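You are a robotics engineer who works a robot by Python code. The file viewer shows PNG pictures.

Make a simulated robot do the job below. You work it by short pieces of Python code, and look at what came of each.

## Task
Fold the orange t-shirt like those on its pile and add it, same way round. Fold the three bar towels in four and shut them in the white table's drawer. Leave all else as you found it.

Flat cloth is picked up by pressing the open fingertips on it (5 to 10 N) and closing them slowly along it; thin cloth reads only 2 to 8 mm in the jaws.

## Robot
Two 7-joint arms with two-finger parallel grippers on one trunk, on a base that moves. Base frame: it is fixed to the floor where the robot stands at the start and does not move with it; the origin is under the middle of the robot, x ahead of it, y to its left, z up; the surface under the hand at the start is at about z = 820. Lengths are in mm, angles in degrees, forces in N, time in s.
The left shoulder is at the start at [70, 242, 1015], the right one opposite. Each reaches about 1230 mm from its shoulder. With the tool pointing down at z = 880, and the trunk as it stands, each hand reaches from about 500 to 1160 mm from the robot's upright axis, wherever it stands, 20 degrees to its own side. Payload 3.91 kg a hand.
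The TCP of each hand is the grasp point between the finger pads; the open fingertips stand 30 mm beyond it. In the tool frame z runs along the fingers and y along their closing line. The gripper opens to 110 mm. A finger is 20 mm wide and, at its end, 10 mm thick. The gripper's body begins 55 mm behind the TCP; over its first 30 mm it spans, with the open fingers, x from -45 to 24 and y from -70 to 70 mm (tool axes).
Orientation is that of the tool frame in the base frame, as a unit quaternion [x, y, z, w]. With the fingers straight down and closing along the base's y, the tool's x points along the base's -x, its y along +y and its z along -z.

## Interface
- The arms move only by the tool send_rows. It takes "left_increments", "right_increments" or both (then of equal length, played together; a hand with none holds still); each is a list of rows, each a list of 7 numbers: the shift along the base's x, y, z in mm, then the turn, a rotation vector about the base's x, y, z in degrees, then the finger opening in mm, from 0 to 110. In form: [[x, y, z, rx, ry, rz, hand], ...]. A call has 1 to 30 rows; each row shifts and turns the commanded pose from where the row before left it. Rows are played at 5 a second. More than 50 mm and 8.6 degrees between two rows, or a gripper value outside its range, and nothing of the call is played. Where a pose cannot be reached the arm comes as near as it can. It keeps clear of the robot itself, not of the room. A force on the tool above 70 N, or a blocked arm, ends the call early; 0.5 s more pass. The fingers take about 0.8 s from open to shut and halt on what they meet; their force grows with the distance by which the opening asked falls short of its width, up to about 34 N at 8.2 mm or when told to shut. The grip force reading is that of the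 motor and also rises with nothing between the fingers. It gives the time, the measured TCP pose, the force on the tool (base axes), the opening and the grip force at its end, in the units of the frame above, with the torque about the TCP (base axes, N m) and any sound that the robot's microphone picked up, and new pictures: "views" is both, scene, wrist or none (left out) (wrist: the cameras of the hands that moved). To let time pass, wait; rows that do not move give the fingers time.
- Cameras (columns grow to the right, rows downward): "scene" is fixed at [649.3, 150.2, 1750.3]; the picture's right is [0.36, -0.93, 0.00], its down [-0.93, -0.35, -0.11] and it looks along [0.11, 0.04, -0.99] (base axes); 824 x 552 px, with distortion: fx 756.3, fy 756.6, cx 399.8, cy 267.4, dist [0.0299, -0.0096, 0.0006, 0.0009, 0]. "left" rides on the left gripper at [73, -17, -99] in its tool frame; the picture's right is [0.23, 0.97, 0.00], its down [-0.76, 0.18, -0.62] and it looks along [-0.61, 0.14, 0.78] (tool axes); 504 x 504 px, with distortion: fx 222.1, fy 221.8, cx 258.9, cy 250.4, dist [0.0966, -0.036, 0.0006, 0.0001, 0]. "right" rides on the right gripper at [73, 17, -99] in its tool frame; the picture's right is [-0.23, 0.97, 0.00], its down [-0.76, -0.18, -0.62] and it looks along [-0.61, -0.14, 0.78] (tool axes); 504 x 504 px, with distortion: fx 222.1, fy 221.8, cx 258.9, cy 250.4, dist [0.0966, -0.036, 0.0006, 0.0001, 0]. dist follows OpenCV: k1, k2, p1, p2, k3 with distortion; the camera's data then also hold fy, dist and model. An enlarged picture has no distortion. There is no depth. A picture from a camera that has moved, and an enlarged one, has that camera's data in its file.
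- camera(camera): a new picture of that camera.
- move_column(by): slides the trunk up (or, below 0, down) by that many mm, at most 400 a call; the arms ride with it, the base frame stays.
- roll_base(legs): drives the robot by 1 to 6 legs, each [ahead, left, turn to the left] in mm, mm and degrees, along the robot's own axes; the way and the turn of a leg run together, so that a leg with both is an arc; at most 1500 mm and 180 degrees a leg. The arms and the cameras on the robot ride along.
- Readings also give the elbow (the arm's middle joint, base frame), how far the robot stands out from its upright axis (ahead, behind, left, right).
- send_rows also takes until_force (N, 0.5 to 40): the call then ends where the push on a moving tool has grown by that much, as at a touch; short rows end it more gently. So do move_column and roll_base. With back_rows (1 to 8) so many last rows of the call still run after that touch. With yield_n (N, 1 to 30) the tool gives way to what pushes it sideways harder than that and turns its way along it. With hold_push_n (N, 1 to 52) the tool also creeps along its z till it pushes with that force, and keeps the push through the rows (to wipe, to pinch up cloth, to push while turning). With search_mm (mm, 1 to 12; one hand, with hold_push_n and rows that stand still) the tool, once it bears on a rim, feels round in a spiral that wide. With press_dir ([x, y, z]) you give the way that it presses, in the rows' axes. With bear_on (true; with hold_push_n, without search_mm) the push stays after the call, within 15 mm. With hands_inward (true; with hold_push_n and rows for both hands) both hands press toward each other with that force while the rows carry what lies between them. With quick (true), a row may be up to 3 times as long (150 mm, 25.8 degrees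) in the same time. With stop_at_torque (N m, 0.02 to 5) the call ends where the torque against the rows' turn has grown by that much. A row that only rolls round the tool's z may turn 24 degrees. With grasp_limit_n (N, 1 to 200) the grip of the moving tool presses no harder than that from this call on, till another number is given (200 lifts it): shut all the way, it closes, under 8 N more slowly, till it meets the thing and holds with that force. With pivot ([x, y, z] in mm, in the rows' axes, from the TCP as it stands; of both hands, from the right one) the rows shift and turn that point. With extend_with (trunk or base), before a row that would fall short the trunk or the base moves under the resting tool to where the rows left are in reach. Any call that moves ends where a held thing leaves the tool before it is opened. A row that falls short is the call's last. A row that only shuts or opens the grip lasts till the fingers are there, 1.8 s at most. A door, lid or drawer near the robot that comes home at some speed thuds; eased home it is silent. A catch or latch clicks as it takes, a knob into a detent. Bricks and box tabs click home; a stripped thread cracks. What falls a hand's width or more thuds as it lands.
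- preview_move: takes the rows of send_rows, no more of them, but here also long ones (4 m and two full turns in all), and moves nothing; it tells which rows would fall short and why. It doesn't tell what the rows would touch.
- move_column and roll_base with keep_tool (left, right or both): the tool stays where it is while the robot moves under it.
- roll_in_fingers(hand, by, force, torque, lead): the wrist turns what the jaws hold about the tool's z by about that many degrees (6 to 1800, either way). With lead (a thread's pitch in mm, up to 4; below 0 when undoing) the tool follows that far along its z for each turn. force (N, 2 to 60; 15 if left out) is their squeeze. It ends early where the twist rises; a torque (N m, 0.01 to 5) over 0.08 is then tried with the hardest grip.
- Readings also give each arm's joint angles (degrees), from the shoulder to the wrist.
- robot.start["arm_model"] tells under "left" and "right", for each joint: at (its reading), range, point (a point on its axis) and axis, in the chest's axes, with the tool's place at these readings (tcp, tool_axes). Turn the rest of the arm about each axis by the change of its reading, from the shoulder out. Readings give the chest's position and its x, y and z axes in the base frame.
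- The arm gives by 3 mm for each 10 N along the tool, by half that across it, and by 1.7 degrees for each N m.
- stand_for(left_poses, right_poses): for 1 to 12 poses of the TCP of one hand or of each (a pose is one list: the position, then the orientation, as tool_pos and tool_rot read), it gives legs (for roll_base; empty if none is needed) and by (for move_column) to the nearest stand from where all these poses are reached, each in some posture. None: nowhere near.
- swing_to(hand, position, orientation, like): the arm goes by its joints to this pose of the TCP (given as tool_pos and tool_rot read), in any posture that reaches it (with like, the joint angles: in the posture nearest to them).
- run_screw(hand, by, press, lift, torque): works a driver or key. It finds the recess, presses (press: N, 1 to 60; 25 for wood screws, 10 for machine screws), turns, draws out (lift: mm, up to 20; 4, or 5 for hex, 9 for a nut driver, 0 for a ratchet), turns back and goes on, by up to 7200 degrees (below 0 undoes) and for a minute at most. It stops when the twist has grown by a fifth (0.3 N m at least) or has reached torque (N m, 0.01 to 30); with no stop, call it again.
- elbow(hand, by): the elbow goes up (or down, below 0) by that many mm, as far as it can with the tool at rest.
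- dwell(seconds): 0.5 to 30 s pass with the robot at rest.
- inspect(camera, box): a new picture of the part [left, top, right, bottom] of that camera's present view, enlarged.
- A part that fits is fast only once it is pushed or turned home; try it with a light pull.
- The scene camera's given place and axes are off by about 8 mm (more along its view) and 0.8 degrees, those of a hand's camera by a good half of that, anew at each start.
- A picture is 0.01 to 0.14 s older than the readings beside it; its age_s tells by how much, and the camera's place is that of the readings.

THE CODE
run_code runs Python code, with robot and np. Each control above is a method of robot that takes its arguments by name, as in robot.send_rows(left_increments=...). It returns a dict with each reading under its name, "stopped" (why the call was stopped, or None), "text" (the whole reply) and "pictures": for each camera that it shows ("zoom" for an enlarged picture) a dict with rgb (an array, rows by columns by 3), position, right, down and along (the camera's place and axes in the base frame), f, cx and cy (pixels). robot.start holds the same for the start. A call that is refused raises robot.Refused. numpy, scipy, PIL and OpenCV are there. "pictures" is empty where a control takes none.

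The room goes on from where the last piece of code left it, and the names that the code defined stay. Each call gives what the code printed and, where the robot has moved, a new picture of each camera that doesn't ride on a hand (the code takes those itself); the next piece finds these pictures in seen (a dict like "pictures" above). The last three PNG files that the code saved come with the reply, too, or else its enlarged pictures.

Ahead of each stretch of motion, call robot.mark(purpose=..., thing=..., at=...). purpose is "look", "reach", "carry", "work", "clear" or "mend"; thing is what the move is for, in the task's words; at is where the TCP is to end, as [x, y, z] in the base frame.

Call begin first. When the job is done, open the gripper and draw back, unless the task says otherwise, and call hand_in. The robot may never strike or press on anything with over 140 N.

Request:
begin()

```text
The code runs in /workdir/runs/start0.
clock: 0.0
left_tool_pos: [570.2, 497.4, 1050.1]
left_tool_rot: [0.0, 1.0, 0.0, 0.001]
left_force: [0.0, 0.0, 0.0]
left_torque: [0.0, 0.0, 0.0]
left_opening: 110.0
left_grasp_force: 0.0
left_joint angles: [146.4, 78.9, -124.6, 118.3, 108.3, -103.6, 38.4]
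left_elbow: [162.0, 767.0, 1115.0]
right_tool_pos: [723.3, -154.9, 1057.2]
right_tool_rot: [0.001, 1.0, -0.001, -0.001]
right_force: [0.0, 0.0, 0.0]
right_torque: [0.0, 0.0, 0.0]
right_opening: 110.0
right_grasp_force: 0.0
right_joint angles: [111.8, 42.7, -91.9, 105.1, -71.4, 98.0, -116.5]
right_elbow: [463.0, -582.0, 1171.0]
trunk travel left (down, up): [-460.0, 480.0]
robot x, y, heading: [-0.7, -0.9, -0.0]
stands out: [780.0, 270.0, 860.0, 660.0]
chest position: [7.9, 2.1, 1014.0]
chest axes: [[1.0, -0.0001, -0.0078], [0.0001, 1.0, -0.0021], [0.0078, 0.0021, 1.0]]
at 0 s; pictures: scene
```

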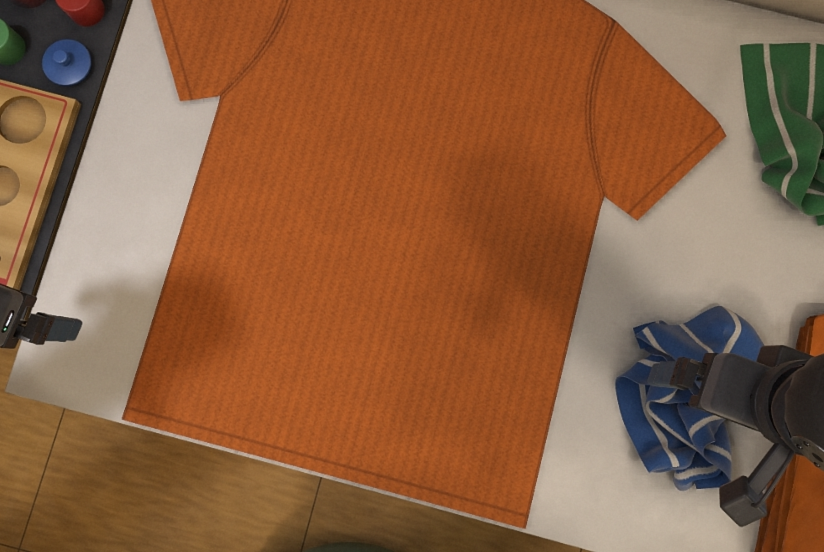

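```python
from PIL import Image
import cv2, json
print(robot.start.keys())
for k,v in robot.start.items():
    if k not in('pictures','text'): print(k, v)
def save(p,name):
    Image.fromarray(np.asarray(p['rgb']).astype(np.uint8)).save(name)
L=robot.camera(camera='left')['pictures']['left']
R=robot.camera(camera='right')['pictures']['right']
S=robot.start['pictures']['scene']
for p in (S,L,R): print({k:v for k,v in p.items() if k!='rgb'})
def big(p,name,s=2):
    im=Image.fromarray(np.asarray(p['rgb']).astype(np.uint8)); im.resize((int(im.width*s),int(im.height*s)),Image.LANCZOS).save(name)
big(L,'L.png');big(R,'R.png')
```

```text
dict_keys(['stopped', 'text', 'clock', 'left_tool_pos', 'left_tool_rot', 'left_force', 'left_torque', 'left_opening', 'left_grasp_force', 'left_joint angles', 'left_elbow', 'right_tool_pos', 'right_tool_rot', 'right_force', 'right_torque', 'right_opening', 'right_grasp_force', 'right_joint angles', 'right_elbow', 'trunk travel left (down, up)', 'robot x, y, heading', 'stands out', 'chest position', 'chest axes', 'pictures', 'arm_model'])
stopped None
clock 0.0
left_tool_pos [570.2, 497.4, 1050.1]
left_tool_rot [0.0, 1.0, 0.0, 0.001]
left_force [0.0, 0.0, 0.0]
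left_torque [0.0, 0.0, 0.0]
left_opening 110.0
left_grasp_force 0.0
left_joint angles [146.4, 78.9, -124.6, 118.3, 108.3, -103.6, 38.4]
left_elbow [162.0, 767.0, 1115.0]
right_tool_pos [723.3, -154.9, 1057.2]
right_tool_rot [0.001, 1.0, -0.001, -0.001]
right_force [0.0, 0.0, 0.0]
right_torque [0.0, 0.0, 0.0]
right_opening 110.0
right_grasp_force 0.0
right_joint angles [111.8, 42.7, -91.9, 105.1, -71.4, 98.0, -116.5]
right_elbow [463.0, -582.0, 1171.0]
trunk travel left (down, up) [-460.0, 480.0]
robot x, y, heading [-0.7, -0.9, -0.0]
stands out [780.0, 270.0, 860.0, 660.0]
chest position [7.9, 2.1, 1014.0]
chest axes [[1.0, -0.0001, -0.0078], [0.0001, 1.0, -0.0021], [0.0078, 0.0021, 1.0]]
arm_model {'left': {'at': [146.45, 78.93, -124.6, 118.31, 108.3, -103.59, 38.43], 'range': [[-66.0, 170.0], [-23.0, 147.0], [-147.0, 147.0], [2.0, 144.0], [-164.0, 164.0], [-115.0, 115.0], [-172.0, 172.0]], 'point': [[62.1, 153.8, 1.5], [62.1, 240.4, 1.7], [79.1, 399.6, 28.1], [152.8, 765.1, 103.3], [293.4, 697.7, 154.3], [550.6, 492.3, 237.5], [551.5, 492.6, 182.5]], 'axis': [[0.0, -1.0, -0.0021], [-0.8377, -0.0011, 0.5462], [-0.1048, -0.9811, -0.1628], [0.3851, 0.1109, -0.9162], [-0.7575, 0.605, -0.2452], [-0.6213, -0.7834, -0.0134], [-0.0166, -0.0039, 0.9999]], 'slides': [False, False, False, False, False, False, False], 'tcp': [553.7, 493.1, 47.6], 'tool_axes': [[-0.9999, -0.0001, -0.0166], [-0.0002, 1.0, 0.0039], [0.0166, 0.0039, -0.9999]]}, 'right': {'at': [111.82, 42.72, -91.94, 105.13, -71.38, 97.96, -116.5], 'range': [[-66.0, 170.0], [-23.0, 147.0], [-147.0, 147.0], [2.0, 144.0], [-164.0, 164.0], [-115.0, 115.0], [-172.0, 172.0]], 'point': [[62.1, -158.0, 0.9], [62.1, -244.6, 0.7], [172.4, -354.7, 45.6], [453.6, -584.5, 158.9], [554.6, -460.3, 194.5], [704.1, -159.7, 244.3], [704.9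, -159.5, 189.3]], 'axis': [[0.0, -1.0, -0.0021], [0.3788, 0.0019, -0.9255], [0.6799, -0.679, 0.2769], [-0.3573, 0.023, 0.9337], [0.4406, 0.8856, 0.1468], [-0.8945, 0.4469, -0.0113], [0.0139, 0.0025, -0.9999]], 'slides': [False, False, False, False, False, False, False], 'tcp': [706.8, -159.2, 54.3], 'tool_axes': [[-0.9999, 0.0008, -0.0139], [0.0008, 1.0, 0.0026], [0.0139, 0.0025, -0.9999]]}}
{'position': array([ 649.3,  150.2, 1750.3]), 'right': array([ 0.356 , -0.9345,  0.    ]), 'down': array([-0.9285, -0.3537, -0.1129]), 'along': array([ 0.1055,  0.0402, -0.9936]), 'f': 756.3, 'cx': 399.8, 'cy': 267.4, 'fy': 756.6, 'dist': array([ 0.0299, -0.0096,  0.0006,  0.0009,  0.    ]), 'model': 'radial', 'age_s': 0.017}
{'position': array([ 495.8,  480.4, 1150.3]), 'right': array([-0.2262,  0.974 , -0.0015]), 'down': array([0.7617, 0.1779, 0.623 ]), 'along': array([ 0.6071,  0.1397, -0.7823]), 'f': 222.1, 'cx': 258.9, 'cy': 250.4, 'fy': 221.8, 'dist': array([ 0.0966, -0.036 ,  0.0006,  0.0001,  0.    ]), 'model': 'radial', 'age_s': 0.024}
{'position': array([ 649.5, -139.1, 1156.4]), 'right': array([ 0.2291,  0.9734, -0.0034]), 'down': array([ 0.7629, -0.1774,  0.6217]), 'along': array([ 0.6045, -0.145 , -0.7833]), 'f': 222.1, 'cx': 258.9, 'cy': 250.4, 'fy': 221.8, 'dist': array([ 0.0966, -0.036 ,  0.0006,  0.0001,  0.    ]), 'model': 'radial', 'age_s': 0.014}
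at 0 s; pictures: L.png, R.png
```

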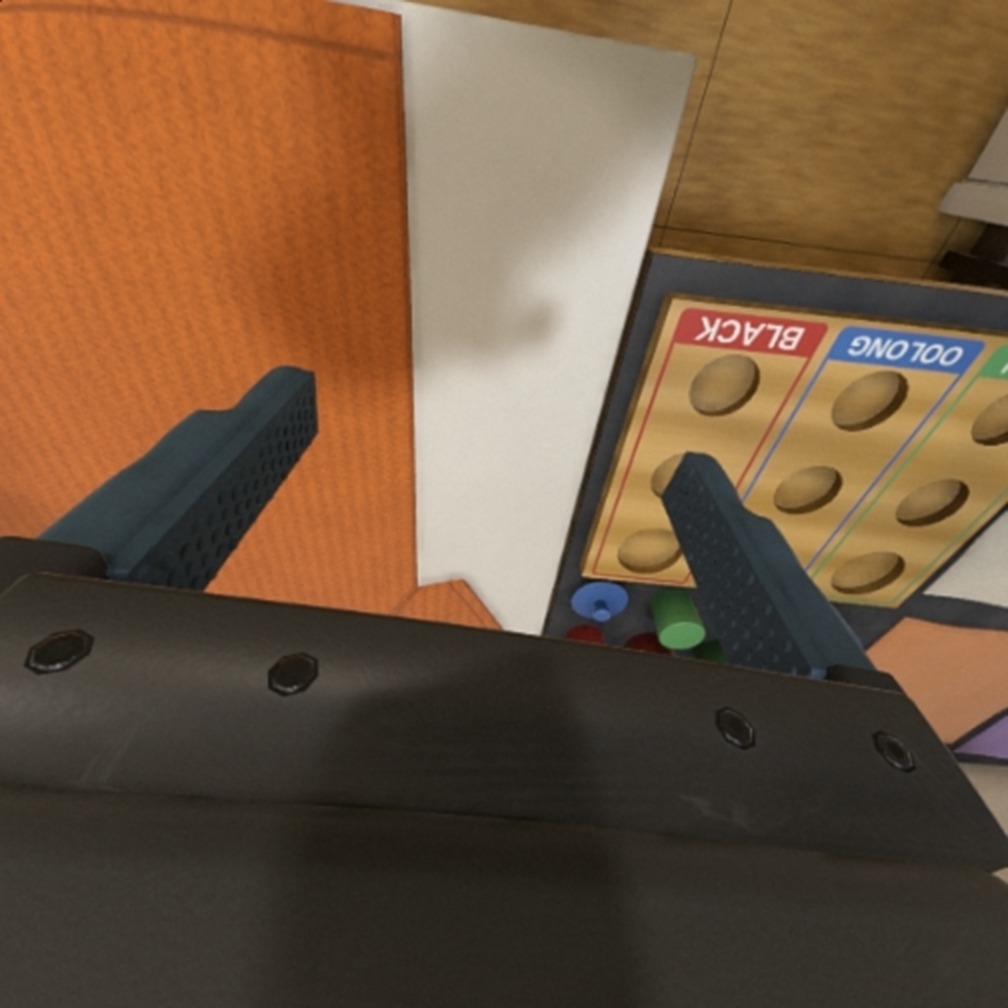

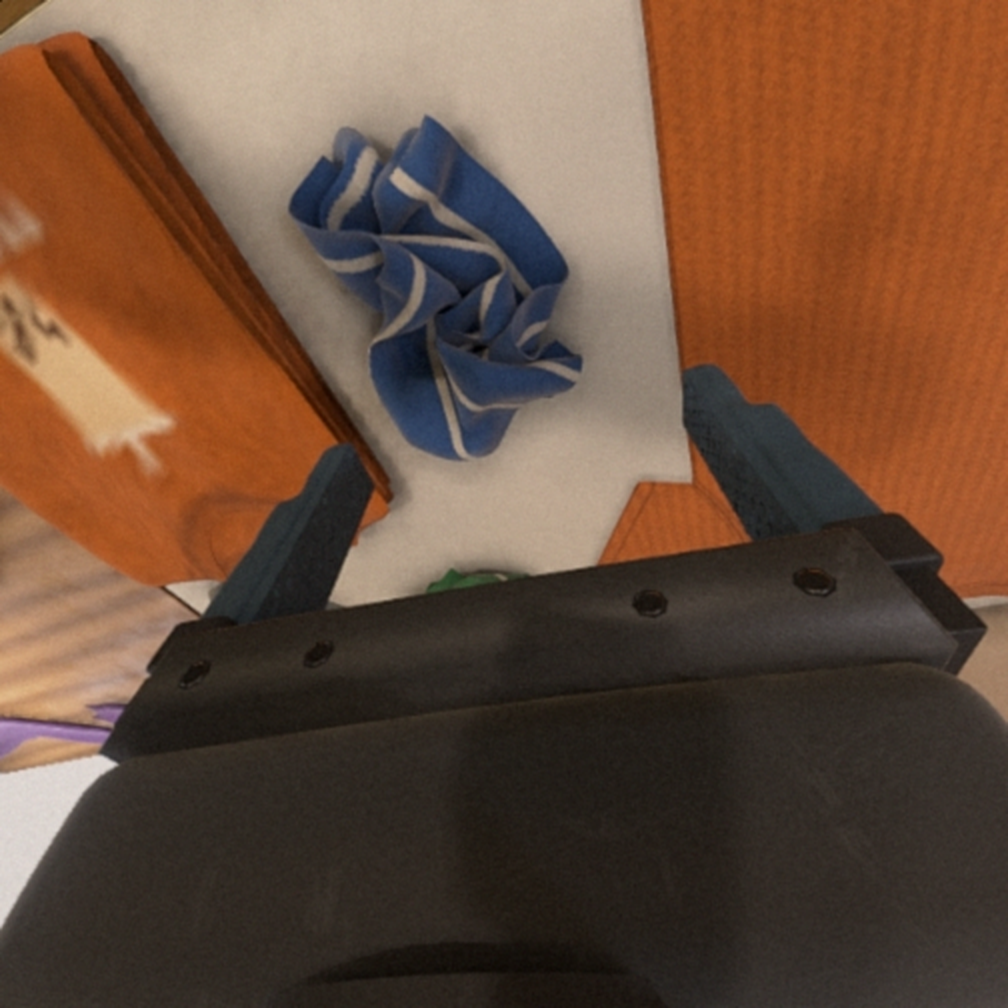

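```python
def K(p): return np.array([[p['f'],0,p['cx']],[0,p.get('fy',p['f']),p['cy']],[0,0,1.]])
def Rm(p): return np.array([p['right'],p['down'],p['along']],float)
def proj(p,P):
    P=np.asarray(P,float); sh=P.shape[:-1]
    c=(P.reshape(-1,3)-p['position'])@Rm(p).T
    z=c[:,2]; x=c[:,0]/z; y=c[:,1]/z
    d=p.get('dist',None)
    r2=x*x+y*y
    if d is not None and np.any(d):
        k1,k2,p1,p2,k3=d
        f=1+k1*r2+k2*r2*r2+k3*r2**3
        xd=x*f+2*p1*x*y+p2*(r2+2*x*x); yd=y*f+p1*(r2+2*y*y)+2*p2*x*y
        bad=(z<=0)|(r2>3.0)
    else: xd,yd=x,y; bad=z<=0
    u=p['f']*xd+p['cx']; v=p.get('fy',p['f'])*yd+p['cy']
    u[bad]=-1e4; v[bad]=-1e4
    return np.stack([u,v],-1).reshape(sh+(2,))
def ray(p,u,v):
    d=p.get('dist',None)
    if d is None: d=np.zeros(5)
    n=cv2.undistortPointsIter(np.array([[[u,v]]],float),K(p),np.asarray(d,float),None,None,(3,100,1e-9))[0,0]
    r=Rm(p).T@np.array([n[0],n[1],1.]); return r/np.linalg.norm(r)
def bp(p,u,v,z=820):
    r=ray(p,u,v); t=(z-p['position'][2])/r[2]; return p['position']+t*r
def tri(obs):
    A=np.zeros((3,3));b=np.zeros(3)
    for p,u,v in obs:
        r=ray(p,u,v);M=np.eye(3)-np.outer(r,r);A+=M;b+=M@p['position']
    X=np.linalg.solve(A,b)
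    return X,[float(np.linalg.norm(np.cross(X-p['position'],ray(p,u,v)))) for p,u,v in obs]
from PIL import ImageDraw
def ortho(p,xr,yr,z=820,s=1.0,name=None,grid=100,pts=None):
    xs=np.arange(xr[1],xr[0],-1/s); ys=np.arange(yr[1],yr[0],-1/s)
    Y,X=np.meshgrid(ys,xs)
    uv=proj(p,np.stack([X,Y,np.full_like(X,z)],-1)).astype(np.float32)
    im=cv2.remap(np.asarray(p['rgb']).astype(np.uint8),uv[...,0],uv[...,1],cv2.INTER_CUBIC)
    if name:
        I=Image.fromarray(im.copy());D=ImageDraw.Draw(I,'RGBA')
        if grid:
            for x in range(int(np.ceil(xr[0]/grid)*grid),int(xr[1])+1,grid):
                r=(xr[1]-x)*s; D.line([(0,r),(I.width,r)],fill=(0,255,255,70)); D.text((2,r-11),str(x),fill=(255,255,0,255))
            for y in range(int(np.ceil(yr[0]/grid)*grid),int(yr[1])+1,grid):
                c=(yr[1]-y)*s; D.line([(c,0),(c,I.height)],fill=(0,255,255,70)); D.text((c+2,2),str(y),fill=(255,255,0,255))
        if pts is not None:
            for q in pts:
                c=(yr[1]-q[1])*s;r=(xr[1]-q[0])*s; D.ellipse([c-3,r-3,c+3,r+3],outline=(255,0,255,255))
        I.save(name)
    return im
ortho(S,(300,1300),(-500,800),s=0.9,name='oS.png')
ortho(R,(300,1400),(-900,400),s=0.9,name='oR.png')
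ortho(L,(200,1400),(100,1400),s=0.9,name='oL.png')
for n,uv in dict(hemL=(123,419),hemR=(527,528),pitL=(219,96),pitR=(604,196),slR1=(638,220),slR2=(726,135),shR=(615,20),slL1=(181,100),tabL=(6,390)).items(): print(n,bp(S,*uv).round(0))
```

```text
hemL [458. 434. 820.]
hemR [511. -64. 820.]
pitL [871. 480. 820.]
pitR [923. -18. 820.]
slR1 [909. -68. 820.]
slR2 [1050. -135.  820.]
shR [1143.   44.  820.]
slL1 [849. 523. 820.]
tabL [440. 579. 820.]
at 0 s; pictures: oS.png, oR.png, oL.png
```

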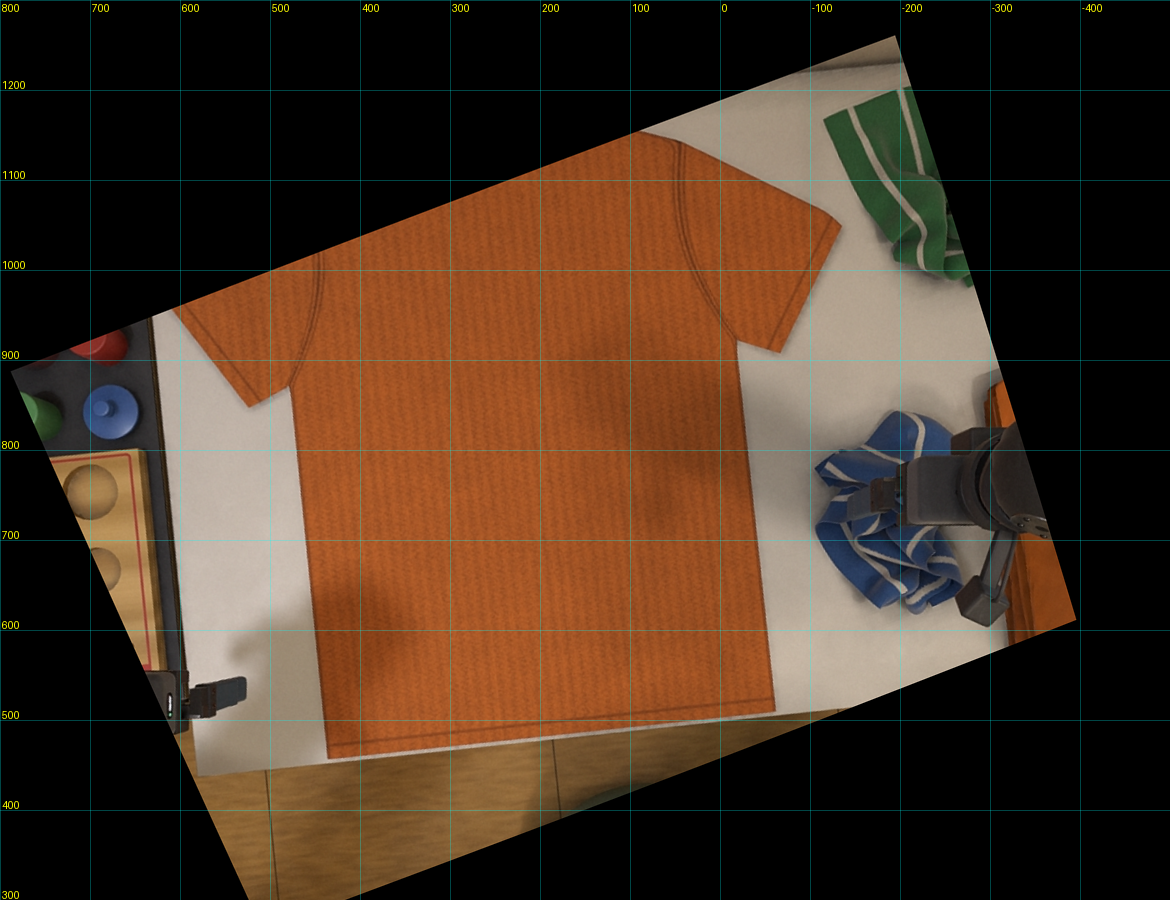

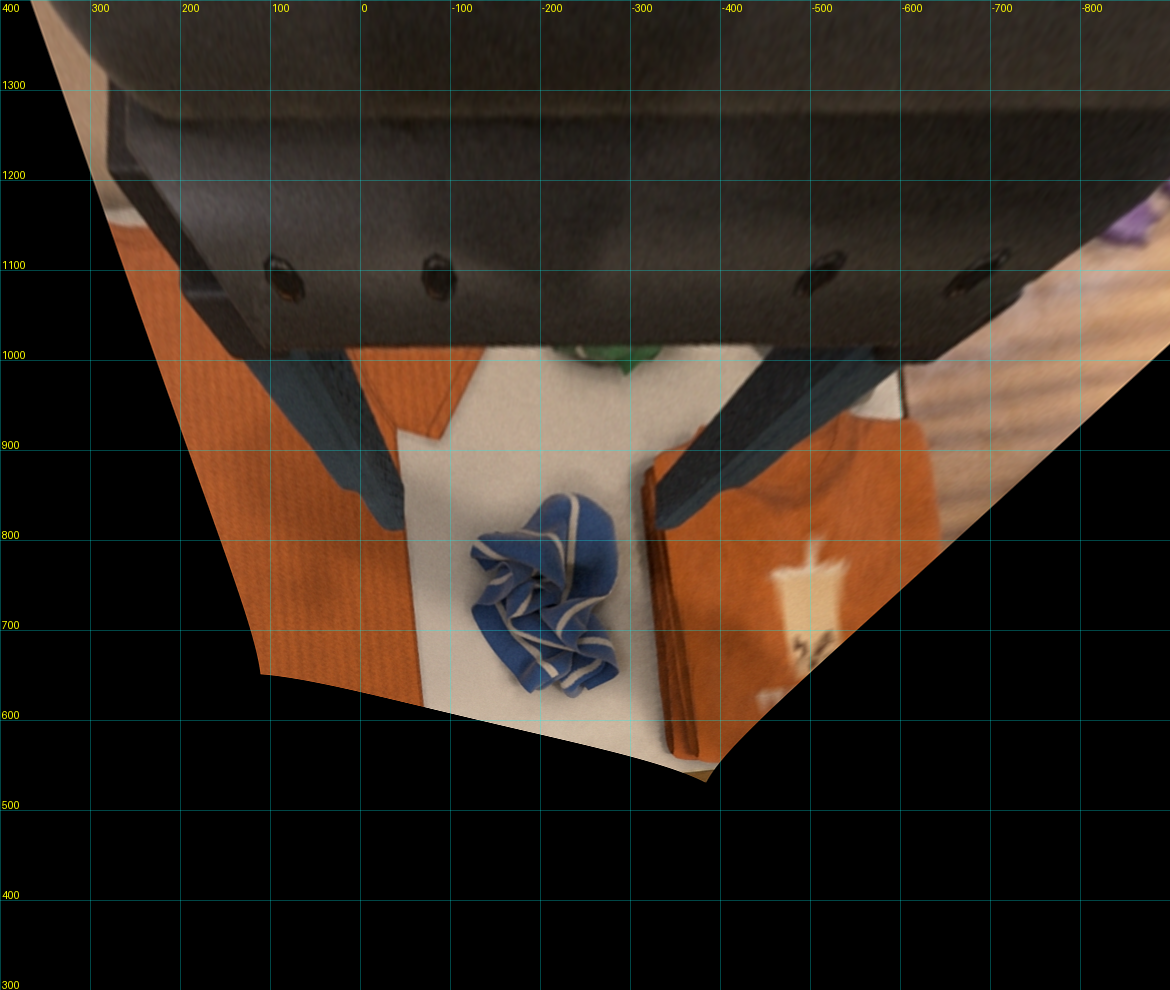

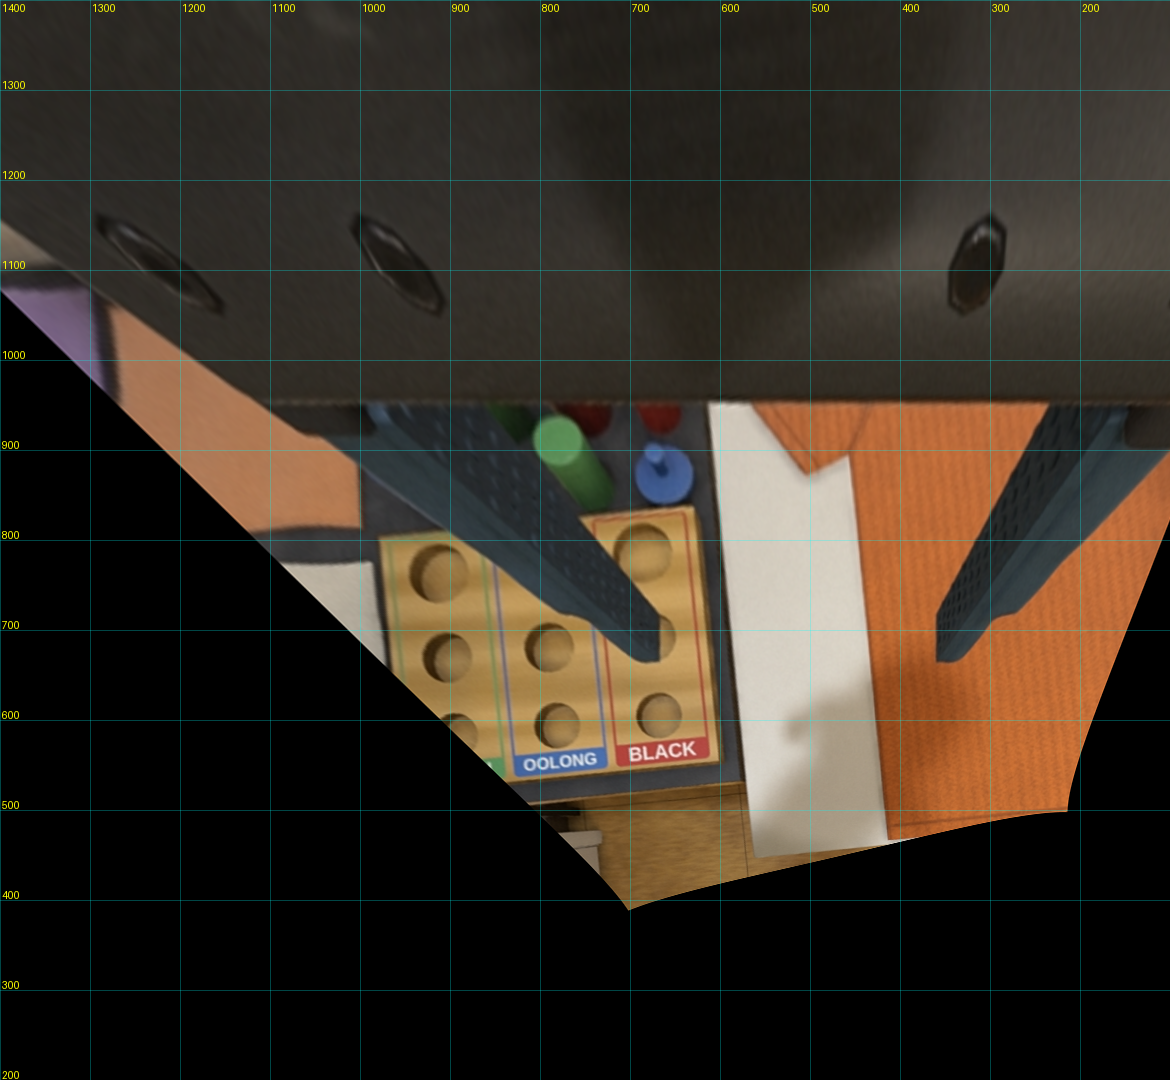

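```python
z=robot.inspect(camera='right',box=[0,220,200,420])['pictures']['zoom']; save(z,'z1.png'); print(z['rgb'].shape)
z=robot.inspect(camera='right',box=[0,0,250,250])['pictures']['zoom']; save(z,'z2.png')
z=robot.inspect(camera='scene',box=[600,0,824,260])['pictures']['zoom']; save(z,'z3.png')
```

```text
(504, 504, 3)
at 0 s; pictures: z1.png, z2.png, z3.png
```

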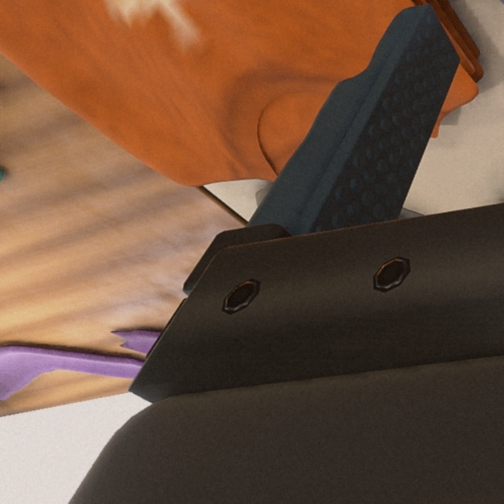

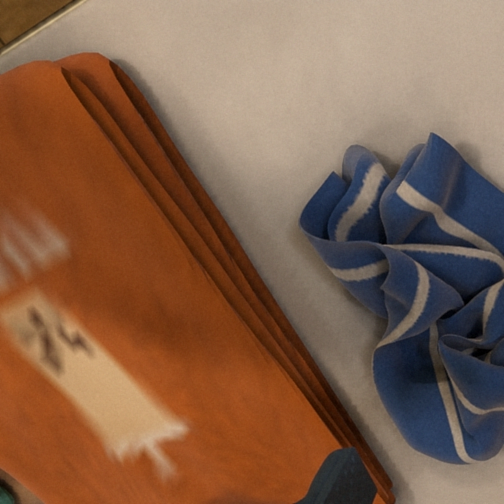

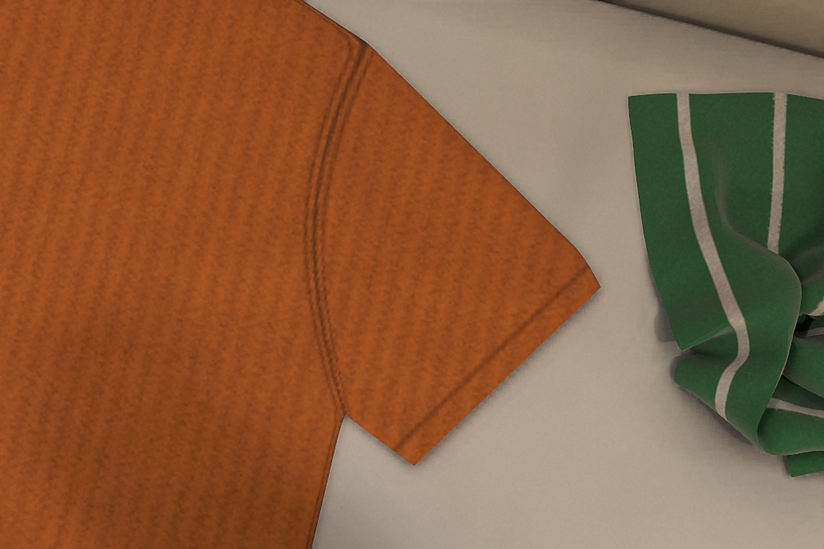

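```python
from scipy.spatial.transform import Rotation as Rot, Slerp
R0=Rot.from_quat([0,1,0,0])
ST=dict(robot.start)
def upd(r):
    for k,v in r.items():
        if k not in('pictures',): ST[k]=v
    return r
def ori(yaw=0,tilt=0,tdir=0):
    # yaw about z ; fingers tilted by `tilt` toward the horizontal direction tdir (deg)
    a=np.radians(tdir); ax=np.array([np.sin(a),-np.cos(a),0])
    return Rot.from_rotvec(ax*np.radians(tilt))*Rot.from_euler('z',yaw,degrees=True)*R0
def cur(h): return (np.array(ST[h+'_tool_pos'],float),Rot.from_quat(ST[h+'_tool_rot']),GR[h])
GR={'left':110.,'right':110.}
def rows_of(h,seq):
    p,r,_=cur(h); out=[]
    for q,s,g in seq:
        q=np.asarray(q,float)
        out.append([float(x) for x in list(q-p)+list(np.degrees((s*r.inv()).as_rotvec()))+[min(110,max(0,g))]]); p,r=q,s
    return out
def show(r,hs=('left','right')):
    print('t',r.get('clock'),'stopped',r.get('stopped'))
    for h in hs:
        print(' ',h,r.get(h+'_tool_pos'),'F',r.get(h+'_force'),'open',r.get(h+'_opening'),'gf',r.get(h+'_grasp_force'),'J',r.get(h+'_joint angles'),'elb',r.get(h+'_elbow'))
    known=('clock','left_','right_','trunk travel','robot x','stands out','chest')
    ex=[l for l in r['text'].split('\n') if not l.startswith(known)]
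    if ex: print('  >>',' | '.join(ex))
def play(L=None,R=None,quiet=False,**kw):
    rl=rows_of('left',L) if L else None; rr=rows_of('right',R) if R else None
    n=len(rl or rr)
    if rl and rr: assert len(rl)==len(rr)
    for rows in (rl,rr):
        if rows:
            a=np.array(rows); 
            if not kw.get('quick'): assert np.linalg.norm(a[:,:3],axis=1).max()<=50 and np.linalg.norm(a[:,3:6],axis=1).max()<=8.6,(np.linalg.norm(a[:,:3],axis=1).max(),np.linalg.norm(a[:,3:6],axis=1).max())
    nch=int(np.ceil(n/30)); sz=int(np.ceil(n/nch))
    for i in range(0,n,sz):
        a={}
        if rl: a['left_increments']=rl[i:i+sz]; GR['left']=rl[i:i+sz][-1][6]
        if rr: a['right_increments']=rr[i:i+sz]; GR['right']=rr[i:i+sz][-1][6]
        r=upd(robot.send_rows(**a,**kw))
        if r['stopped']: break
    if not quiet: show(r,[h for h,x in(('left',L),('right',R)) if x])
    return r
def prev(L=None,R=None):
    a={}
    def thin(s):
        if len(s)<=30: return s
        idx=np.unique(np.linspace(0,len(s)-1,30).round().astype(int)); return [s[i] for i in idx]
    if L: a['left_increments']=rows_of('left',thin(L))
    if R: a['right_increments']=rows_of('right',thin(R))
    r=robot.preview_move(**a); print('PREVIEW',r['text']); return r
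def ease(n,e=True):
    t=np.arange(1,n+1)/n
    if not e or n<4: return t
    a=min(0.3,2.5/n)
    v=1/(1-a)
    return np.where(t<a,0.5*v*t*t/a,np.where(t>1-a,1-0.5*v*(1-t)**2/a,v*(t-a/2)))
from scipy.interpolate import PchipInterpolator
def curve(wps):
    P=np.array([w[0] for w in wps],float); Rs=Rot.concatenate([w[1] for w in wps]); G=np.array([w[2] for w in wps],float)
    d=[max(np.linalg.norm(P[i+1]-P[i]),np.degrees((Rs[i+1]*Rs[i].inv()).magnitude())*5.8,1e-3) for i in range(len(P)-1)]
    s=np.r_[0,np.cumsum(d)]; tot=s[-1]; s=s/tot
    f=PchipInterpolator(s,P); sl=Slerp(s,Rs)
    return (lambda t:(f(np.clip(t,0,1)),sl(float(np.clip(t,0,1))),float(np.interp(t,s,G)))),tot
def plan(L=None,R=None,step=40,e=True,n=None):
    cs={};tot=0
    for h,w in(('left',L),('right',R)):
        if w: cs[h],t=curve([cur(h)]+list(w)); tot=max(tot,t)
    n=n or max(1,int(np.ceil(tot/step))+(2 if e else 0))
    while True:
        out={h:[c(t) for t in ease(n,e)] for h,c in cs.items()}
        ok=True
        for h,s in out.items():
            a=np.array(rows_of(h,s))
            if np.linalg.norm(a[:,:3],axis=1).max()>49 or np.linalg.norm(a[:,3:6],axis=1).max()>8.4: ok=False
        if ok: break
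        n+=1
    return out.get('left'),out.get('right')
def go(L=None,R=None,step=40,e=True,n=None,**kw):
    a,b=plan(L,R,step,e,n); return play(a,b,**kw)
PICS=[]
def cam(c):
    p=robot.camera(camera=c)['pictures'][c]; p['name']=c
    p['tool']=(None if c=='scene' else cur(c)[:2]); PICS.append(p); return p
for p,c in((S,'scene'),(L,'left'),(R,'right')):
    p['name']=c; p['tool']=(None if c=='scene' else cur(c)[:2]); PICS.append(p)
S0,L0,R0p=S,L,R
a,b=plan(L=[((800,400,1200),ori(6),110)],R=[((700,-400,1290),ori(12),110)])
prev(a,b)
robot.mark(purpose='look',thing='pile of t-shirts, collar and third bar towel',at=[700,-400,1290])
play(a,b)
L1=cam('left');R1=cam('right');S1=cam('scene')
def bigr(p,name,s=2):
    im=Image.fromarray(np.asarray(p['rgb']).astype(np.uint8)[::-1,::-1].copy()); im.resize((int(im.width*s),int(im.height*s)),Image.LANCZOS).save(name)
big(L1,'L.png');big(R1,'R.png')
ortho(R1,(400,1400),(-1100,200),s=0.9,name='oR.png')
```

```text
PREVIEW every row is in reach
t 3.4 stopped None
  left [798.7, 398.5, 1201.3] F [-0.2, -0.1, 0.1] open 110.0 gf 0.0 J [137.5, 47.1, -120.6, 83.3, 119.0, -99.8, 36.1] elb [349.0, 617.0, 1292.0]
  right [698.9, -400.2, 1291.3] F [-0.1, 0.1, -0.2] open 110.0 gf 0.0 J [136.1, 53.4, -102.6, 89.4, -62.6, 114.5, -153.2] elb [319.0, -655.0, 1263.0]
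  >> left joints allow a turn about the tool's z of: [210.0, -140.0] | right joints allow a turn about the tool's z of: [340.0, -10.0]
at 3 s; pictures: scene, L.png, R.png, oR.png
```

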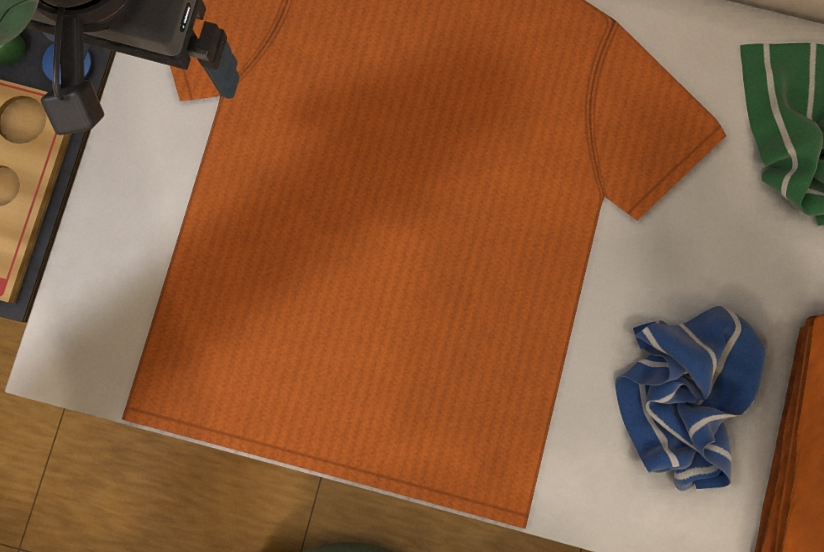

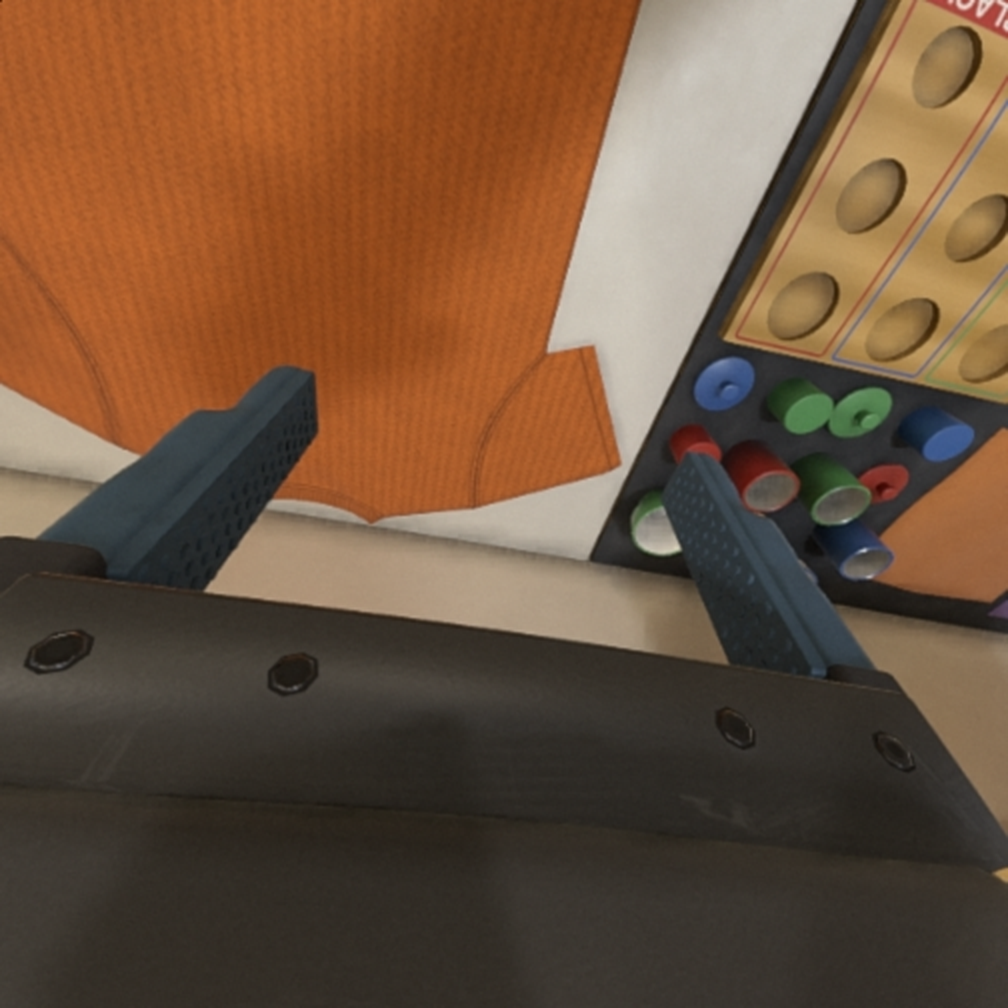

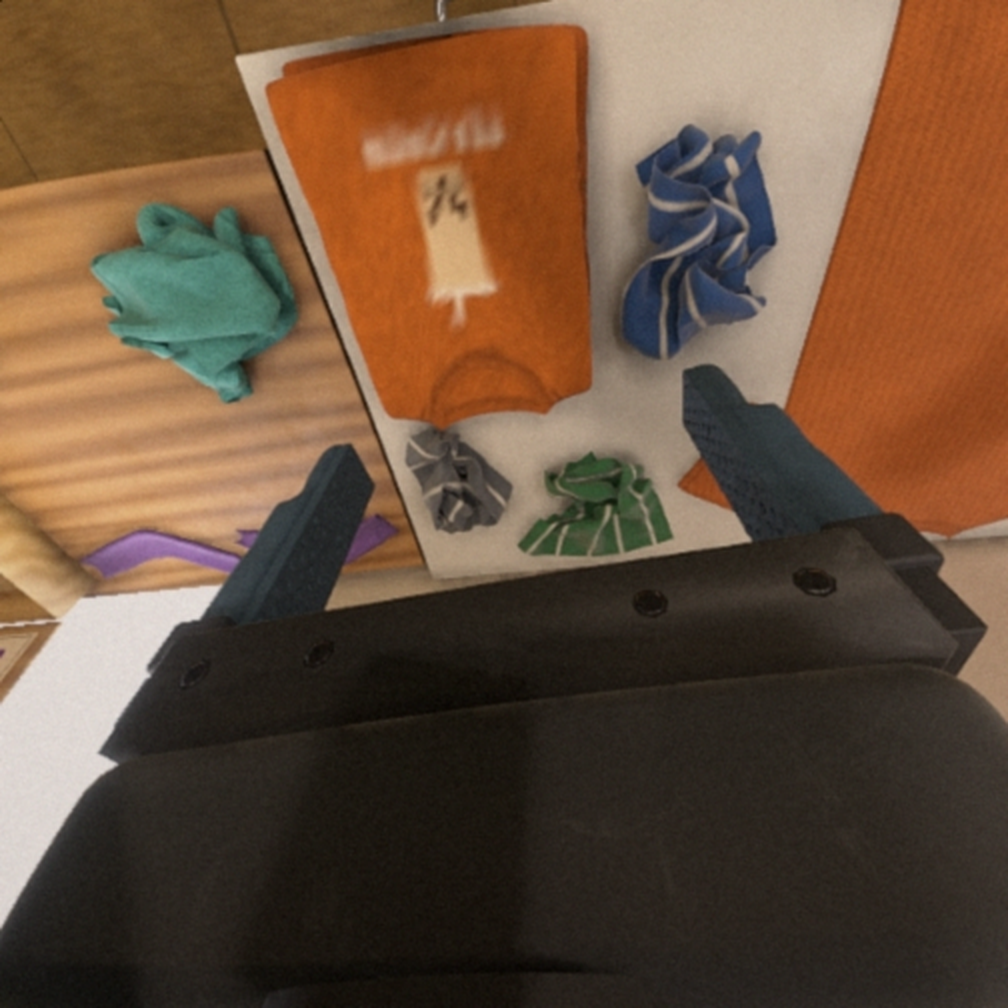

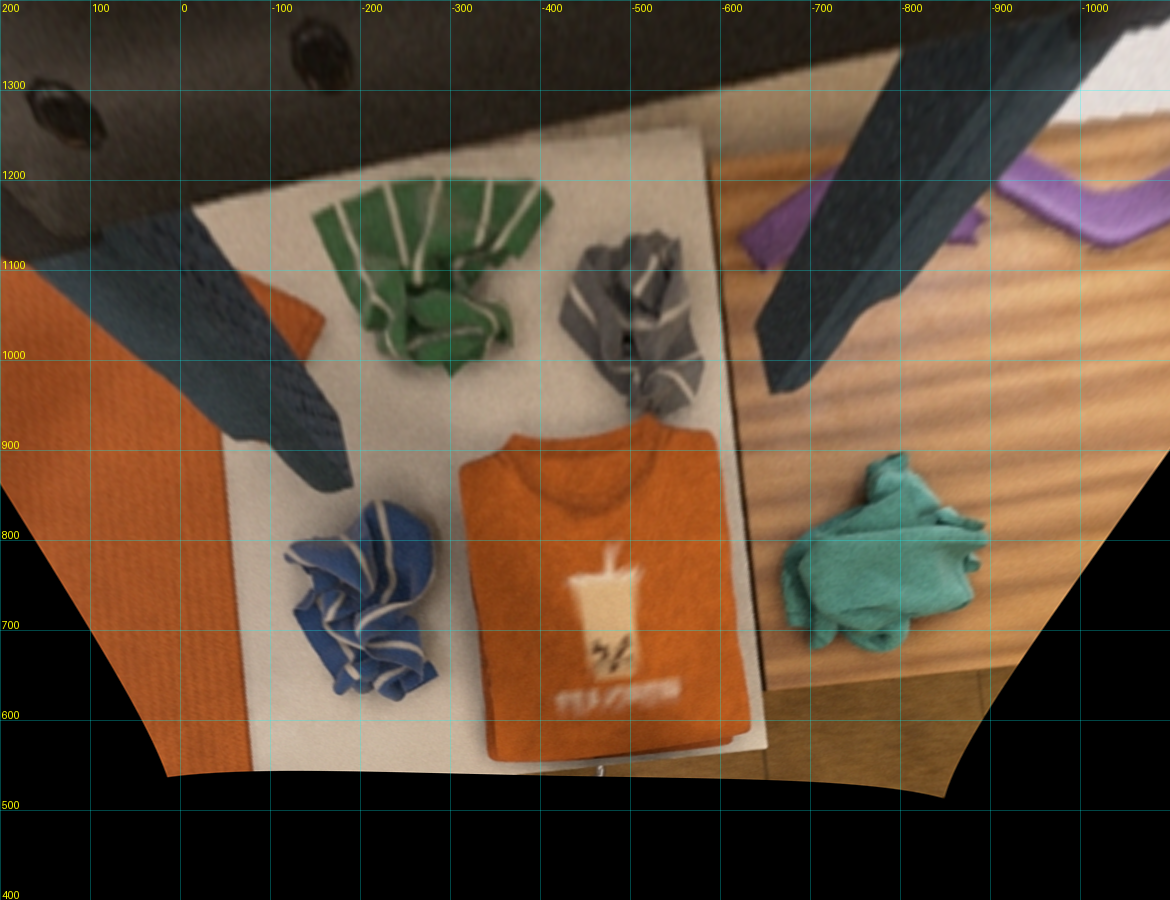

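```python
def zoom(c,box,name=None,s=2):
    z=robot.inspect(camera=c,box=box)['pictures']['zoom']
    if name: big(z,name,s)
    return z
zp=zoom('right',[100,0,330,230],'z1.png')
print({k:v for k,v in zp.items() if k!='rgb'})
zt=zoom('right',[190,170,350,330],'z2.png')
zc=zoom('left',[100,130,330,360],'z3.png')
```

```text
{'position': array([ 623. , -400.2, 1390.3]), 'right': array([ 0.0194,  0.9998, -0.0039]), 'down': array([ 0.7831, -0.0127,  0.6217]), 'along': array([ 0.6216, -0.0152, -0.7832]), 'f': 500.9, 'cx': 345.1, 'cy': 540.7, 'age_s': 0.046}
at 3 s; pictures: z1.png, z2.png, z3.png
```

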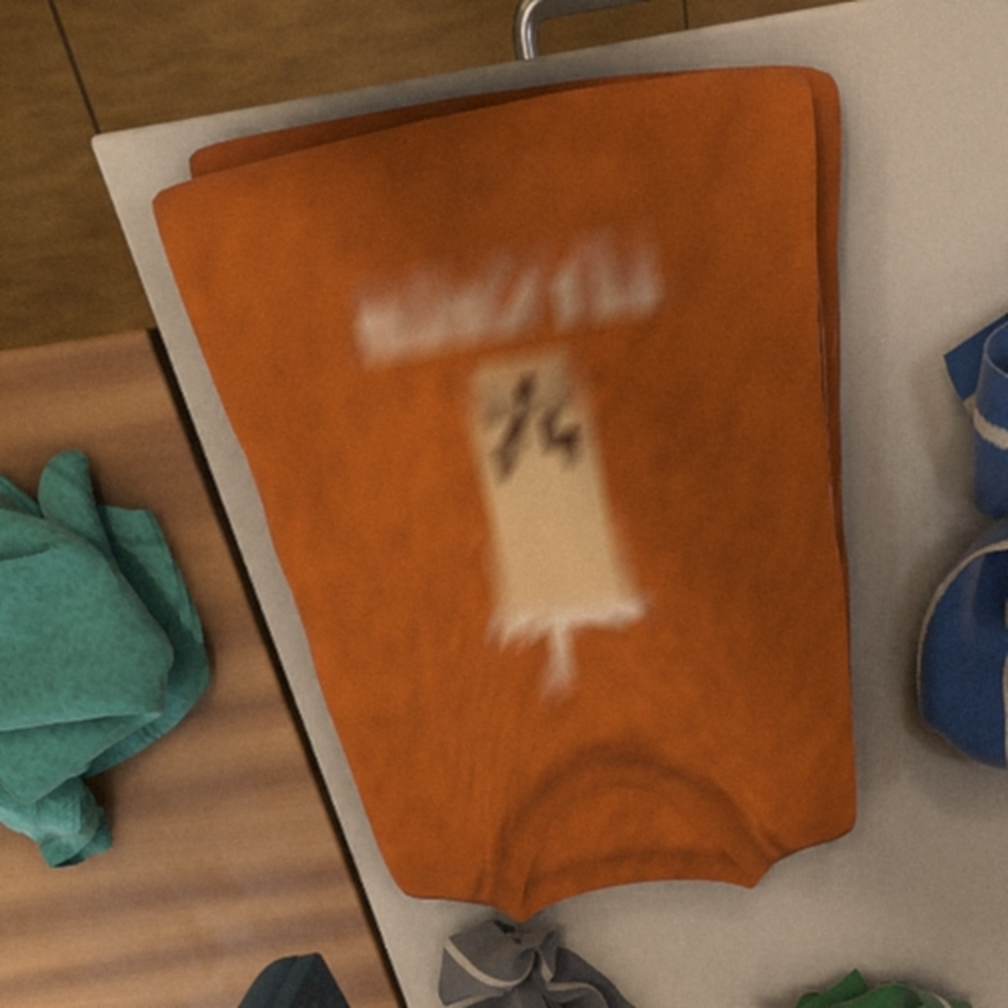

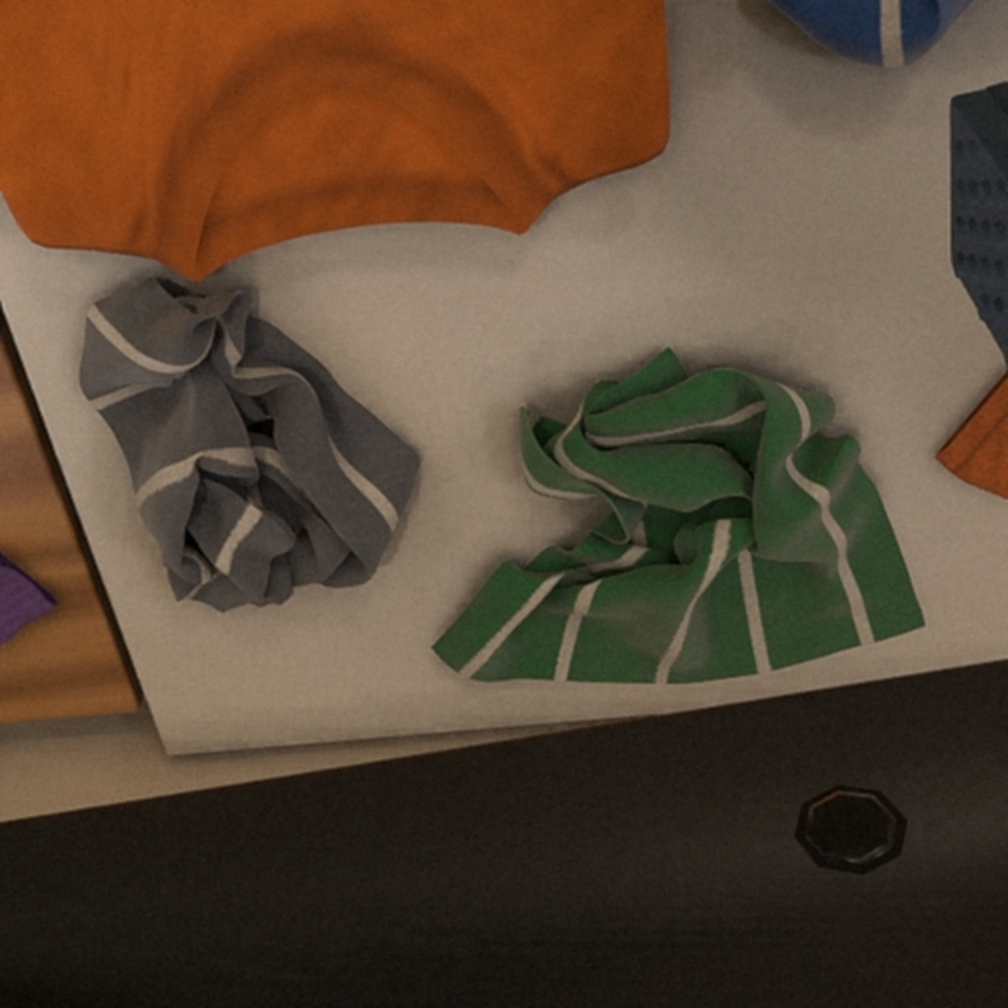

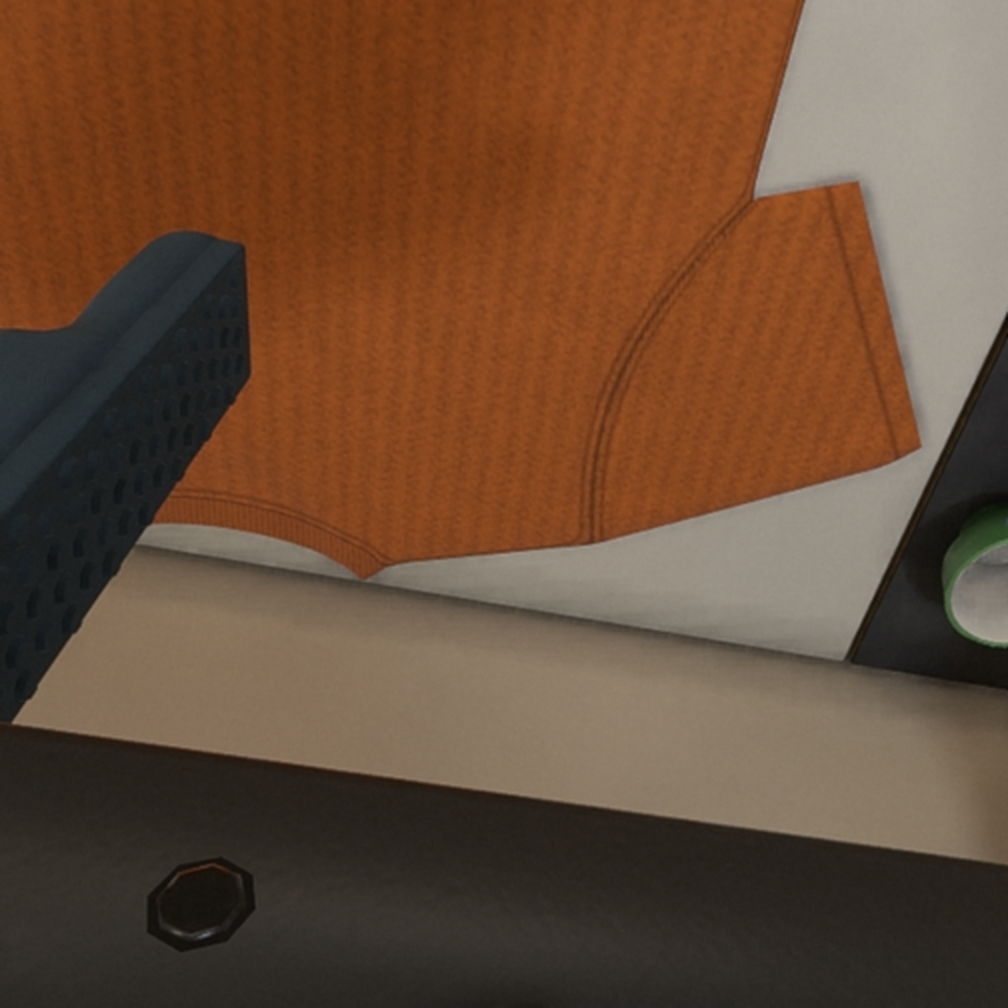

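```python
def crops(items,name,half=14,s=9):
    tiles=[]
    for lab,p,u,v in items:
        M=np.array([[s,0,-(u-half)*s],[0,s,-(v-half)*s]],float)
        t=cv2.warpAffine(np.asarray(p['rgb']).astype(np.uint8),M,(2*half*s,2*half*s),flags=cv2.INTER_CUBIC)
        c=half*s; cv2.drawMarker(t,(c,c),(0,255,255),cv2.MARKER_CROSS,14,1); cv2.putText(t,lab,(3,14),0,0.5,(255,255,255),1); tiles.append(t)
    while len(tiles)%5: tiles.append(np.zeros_like(tiles[0]))
    Image.fromarray(np.vstack([np.hstack(tiles[i:i+5]) for i in range(0,len(tiles),5)])).save(name)
h2=lambda u,v:(u/2-0.25,v/2-0.25)
OBS=[('hemL',S1,122.5,419),('hemR',S1,527,528),('pitL',S0,219,96),('pitR',S1,604,196),('slR1',S1,638,220),('slR2',S1,726,135),('shR',S1,615,20),('slL1',S0,181,100),('tabL',S1,6,390),('gc',S1,741,45),
('hemL',L0,*h2(401,15)),('tabL',L0,*h2(695,56)),('pitL',L0,*h2(418,587)),('slL1',L0,*h2(464,580)),
('pitL',L1,*h2(548,353)),('slL1',L1,*h2(594,346)),('slL2',L1,*h2(621,466)),('shL',L1,*h2(475,508)),('neckL',L1,*h2(372,523)),('shR',L1,*h2(122,445)),
('pitR',R0p,*h2(692,484)),('slR1',R0p,*h2(637,482)),('slR2',R1,*h2(679,484)),('gc',R1,*h2(674,538)),('tabR',R1,*h2(236,57))]
crops(OBS,'c.png')
```

```text
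at 3 s; pictures: c.png
```

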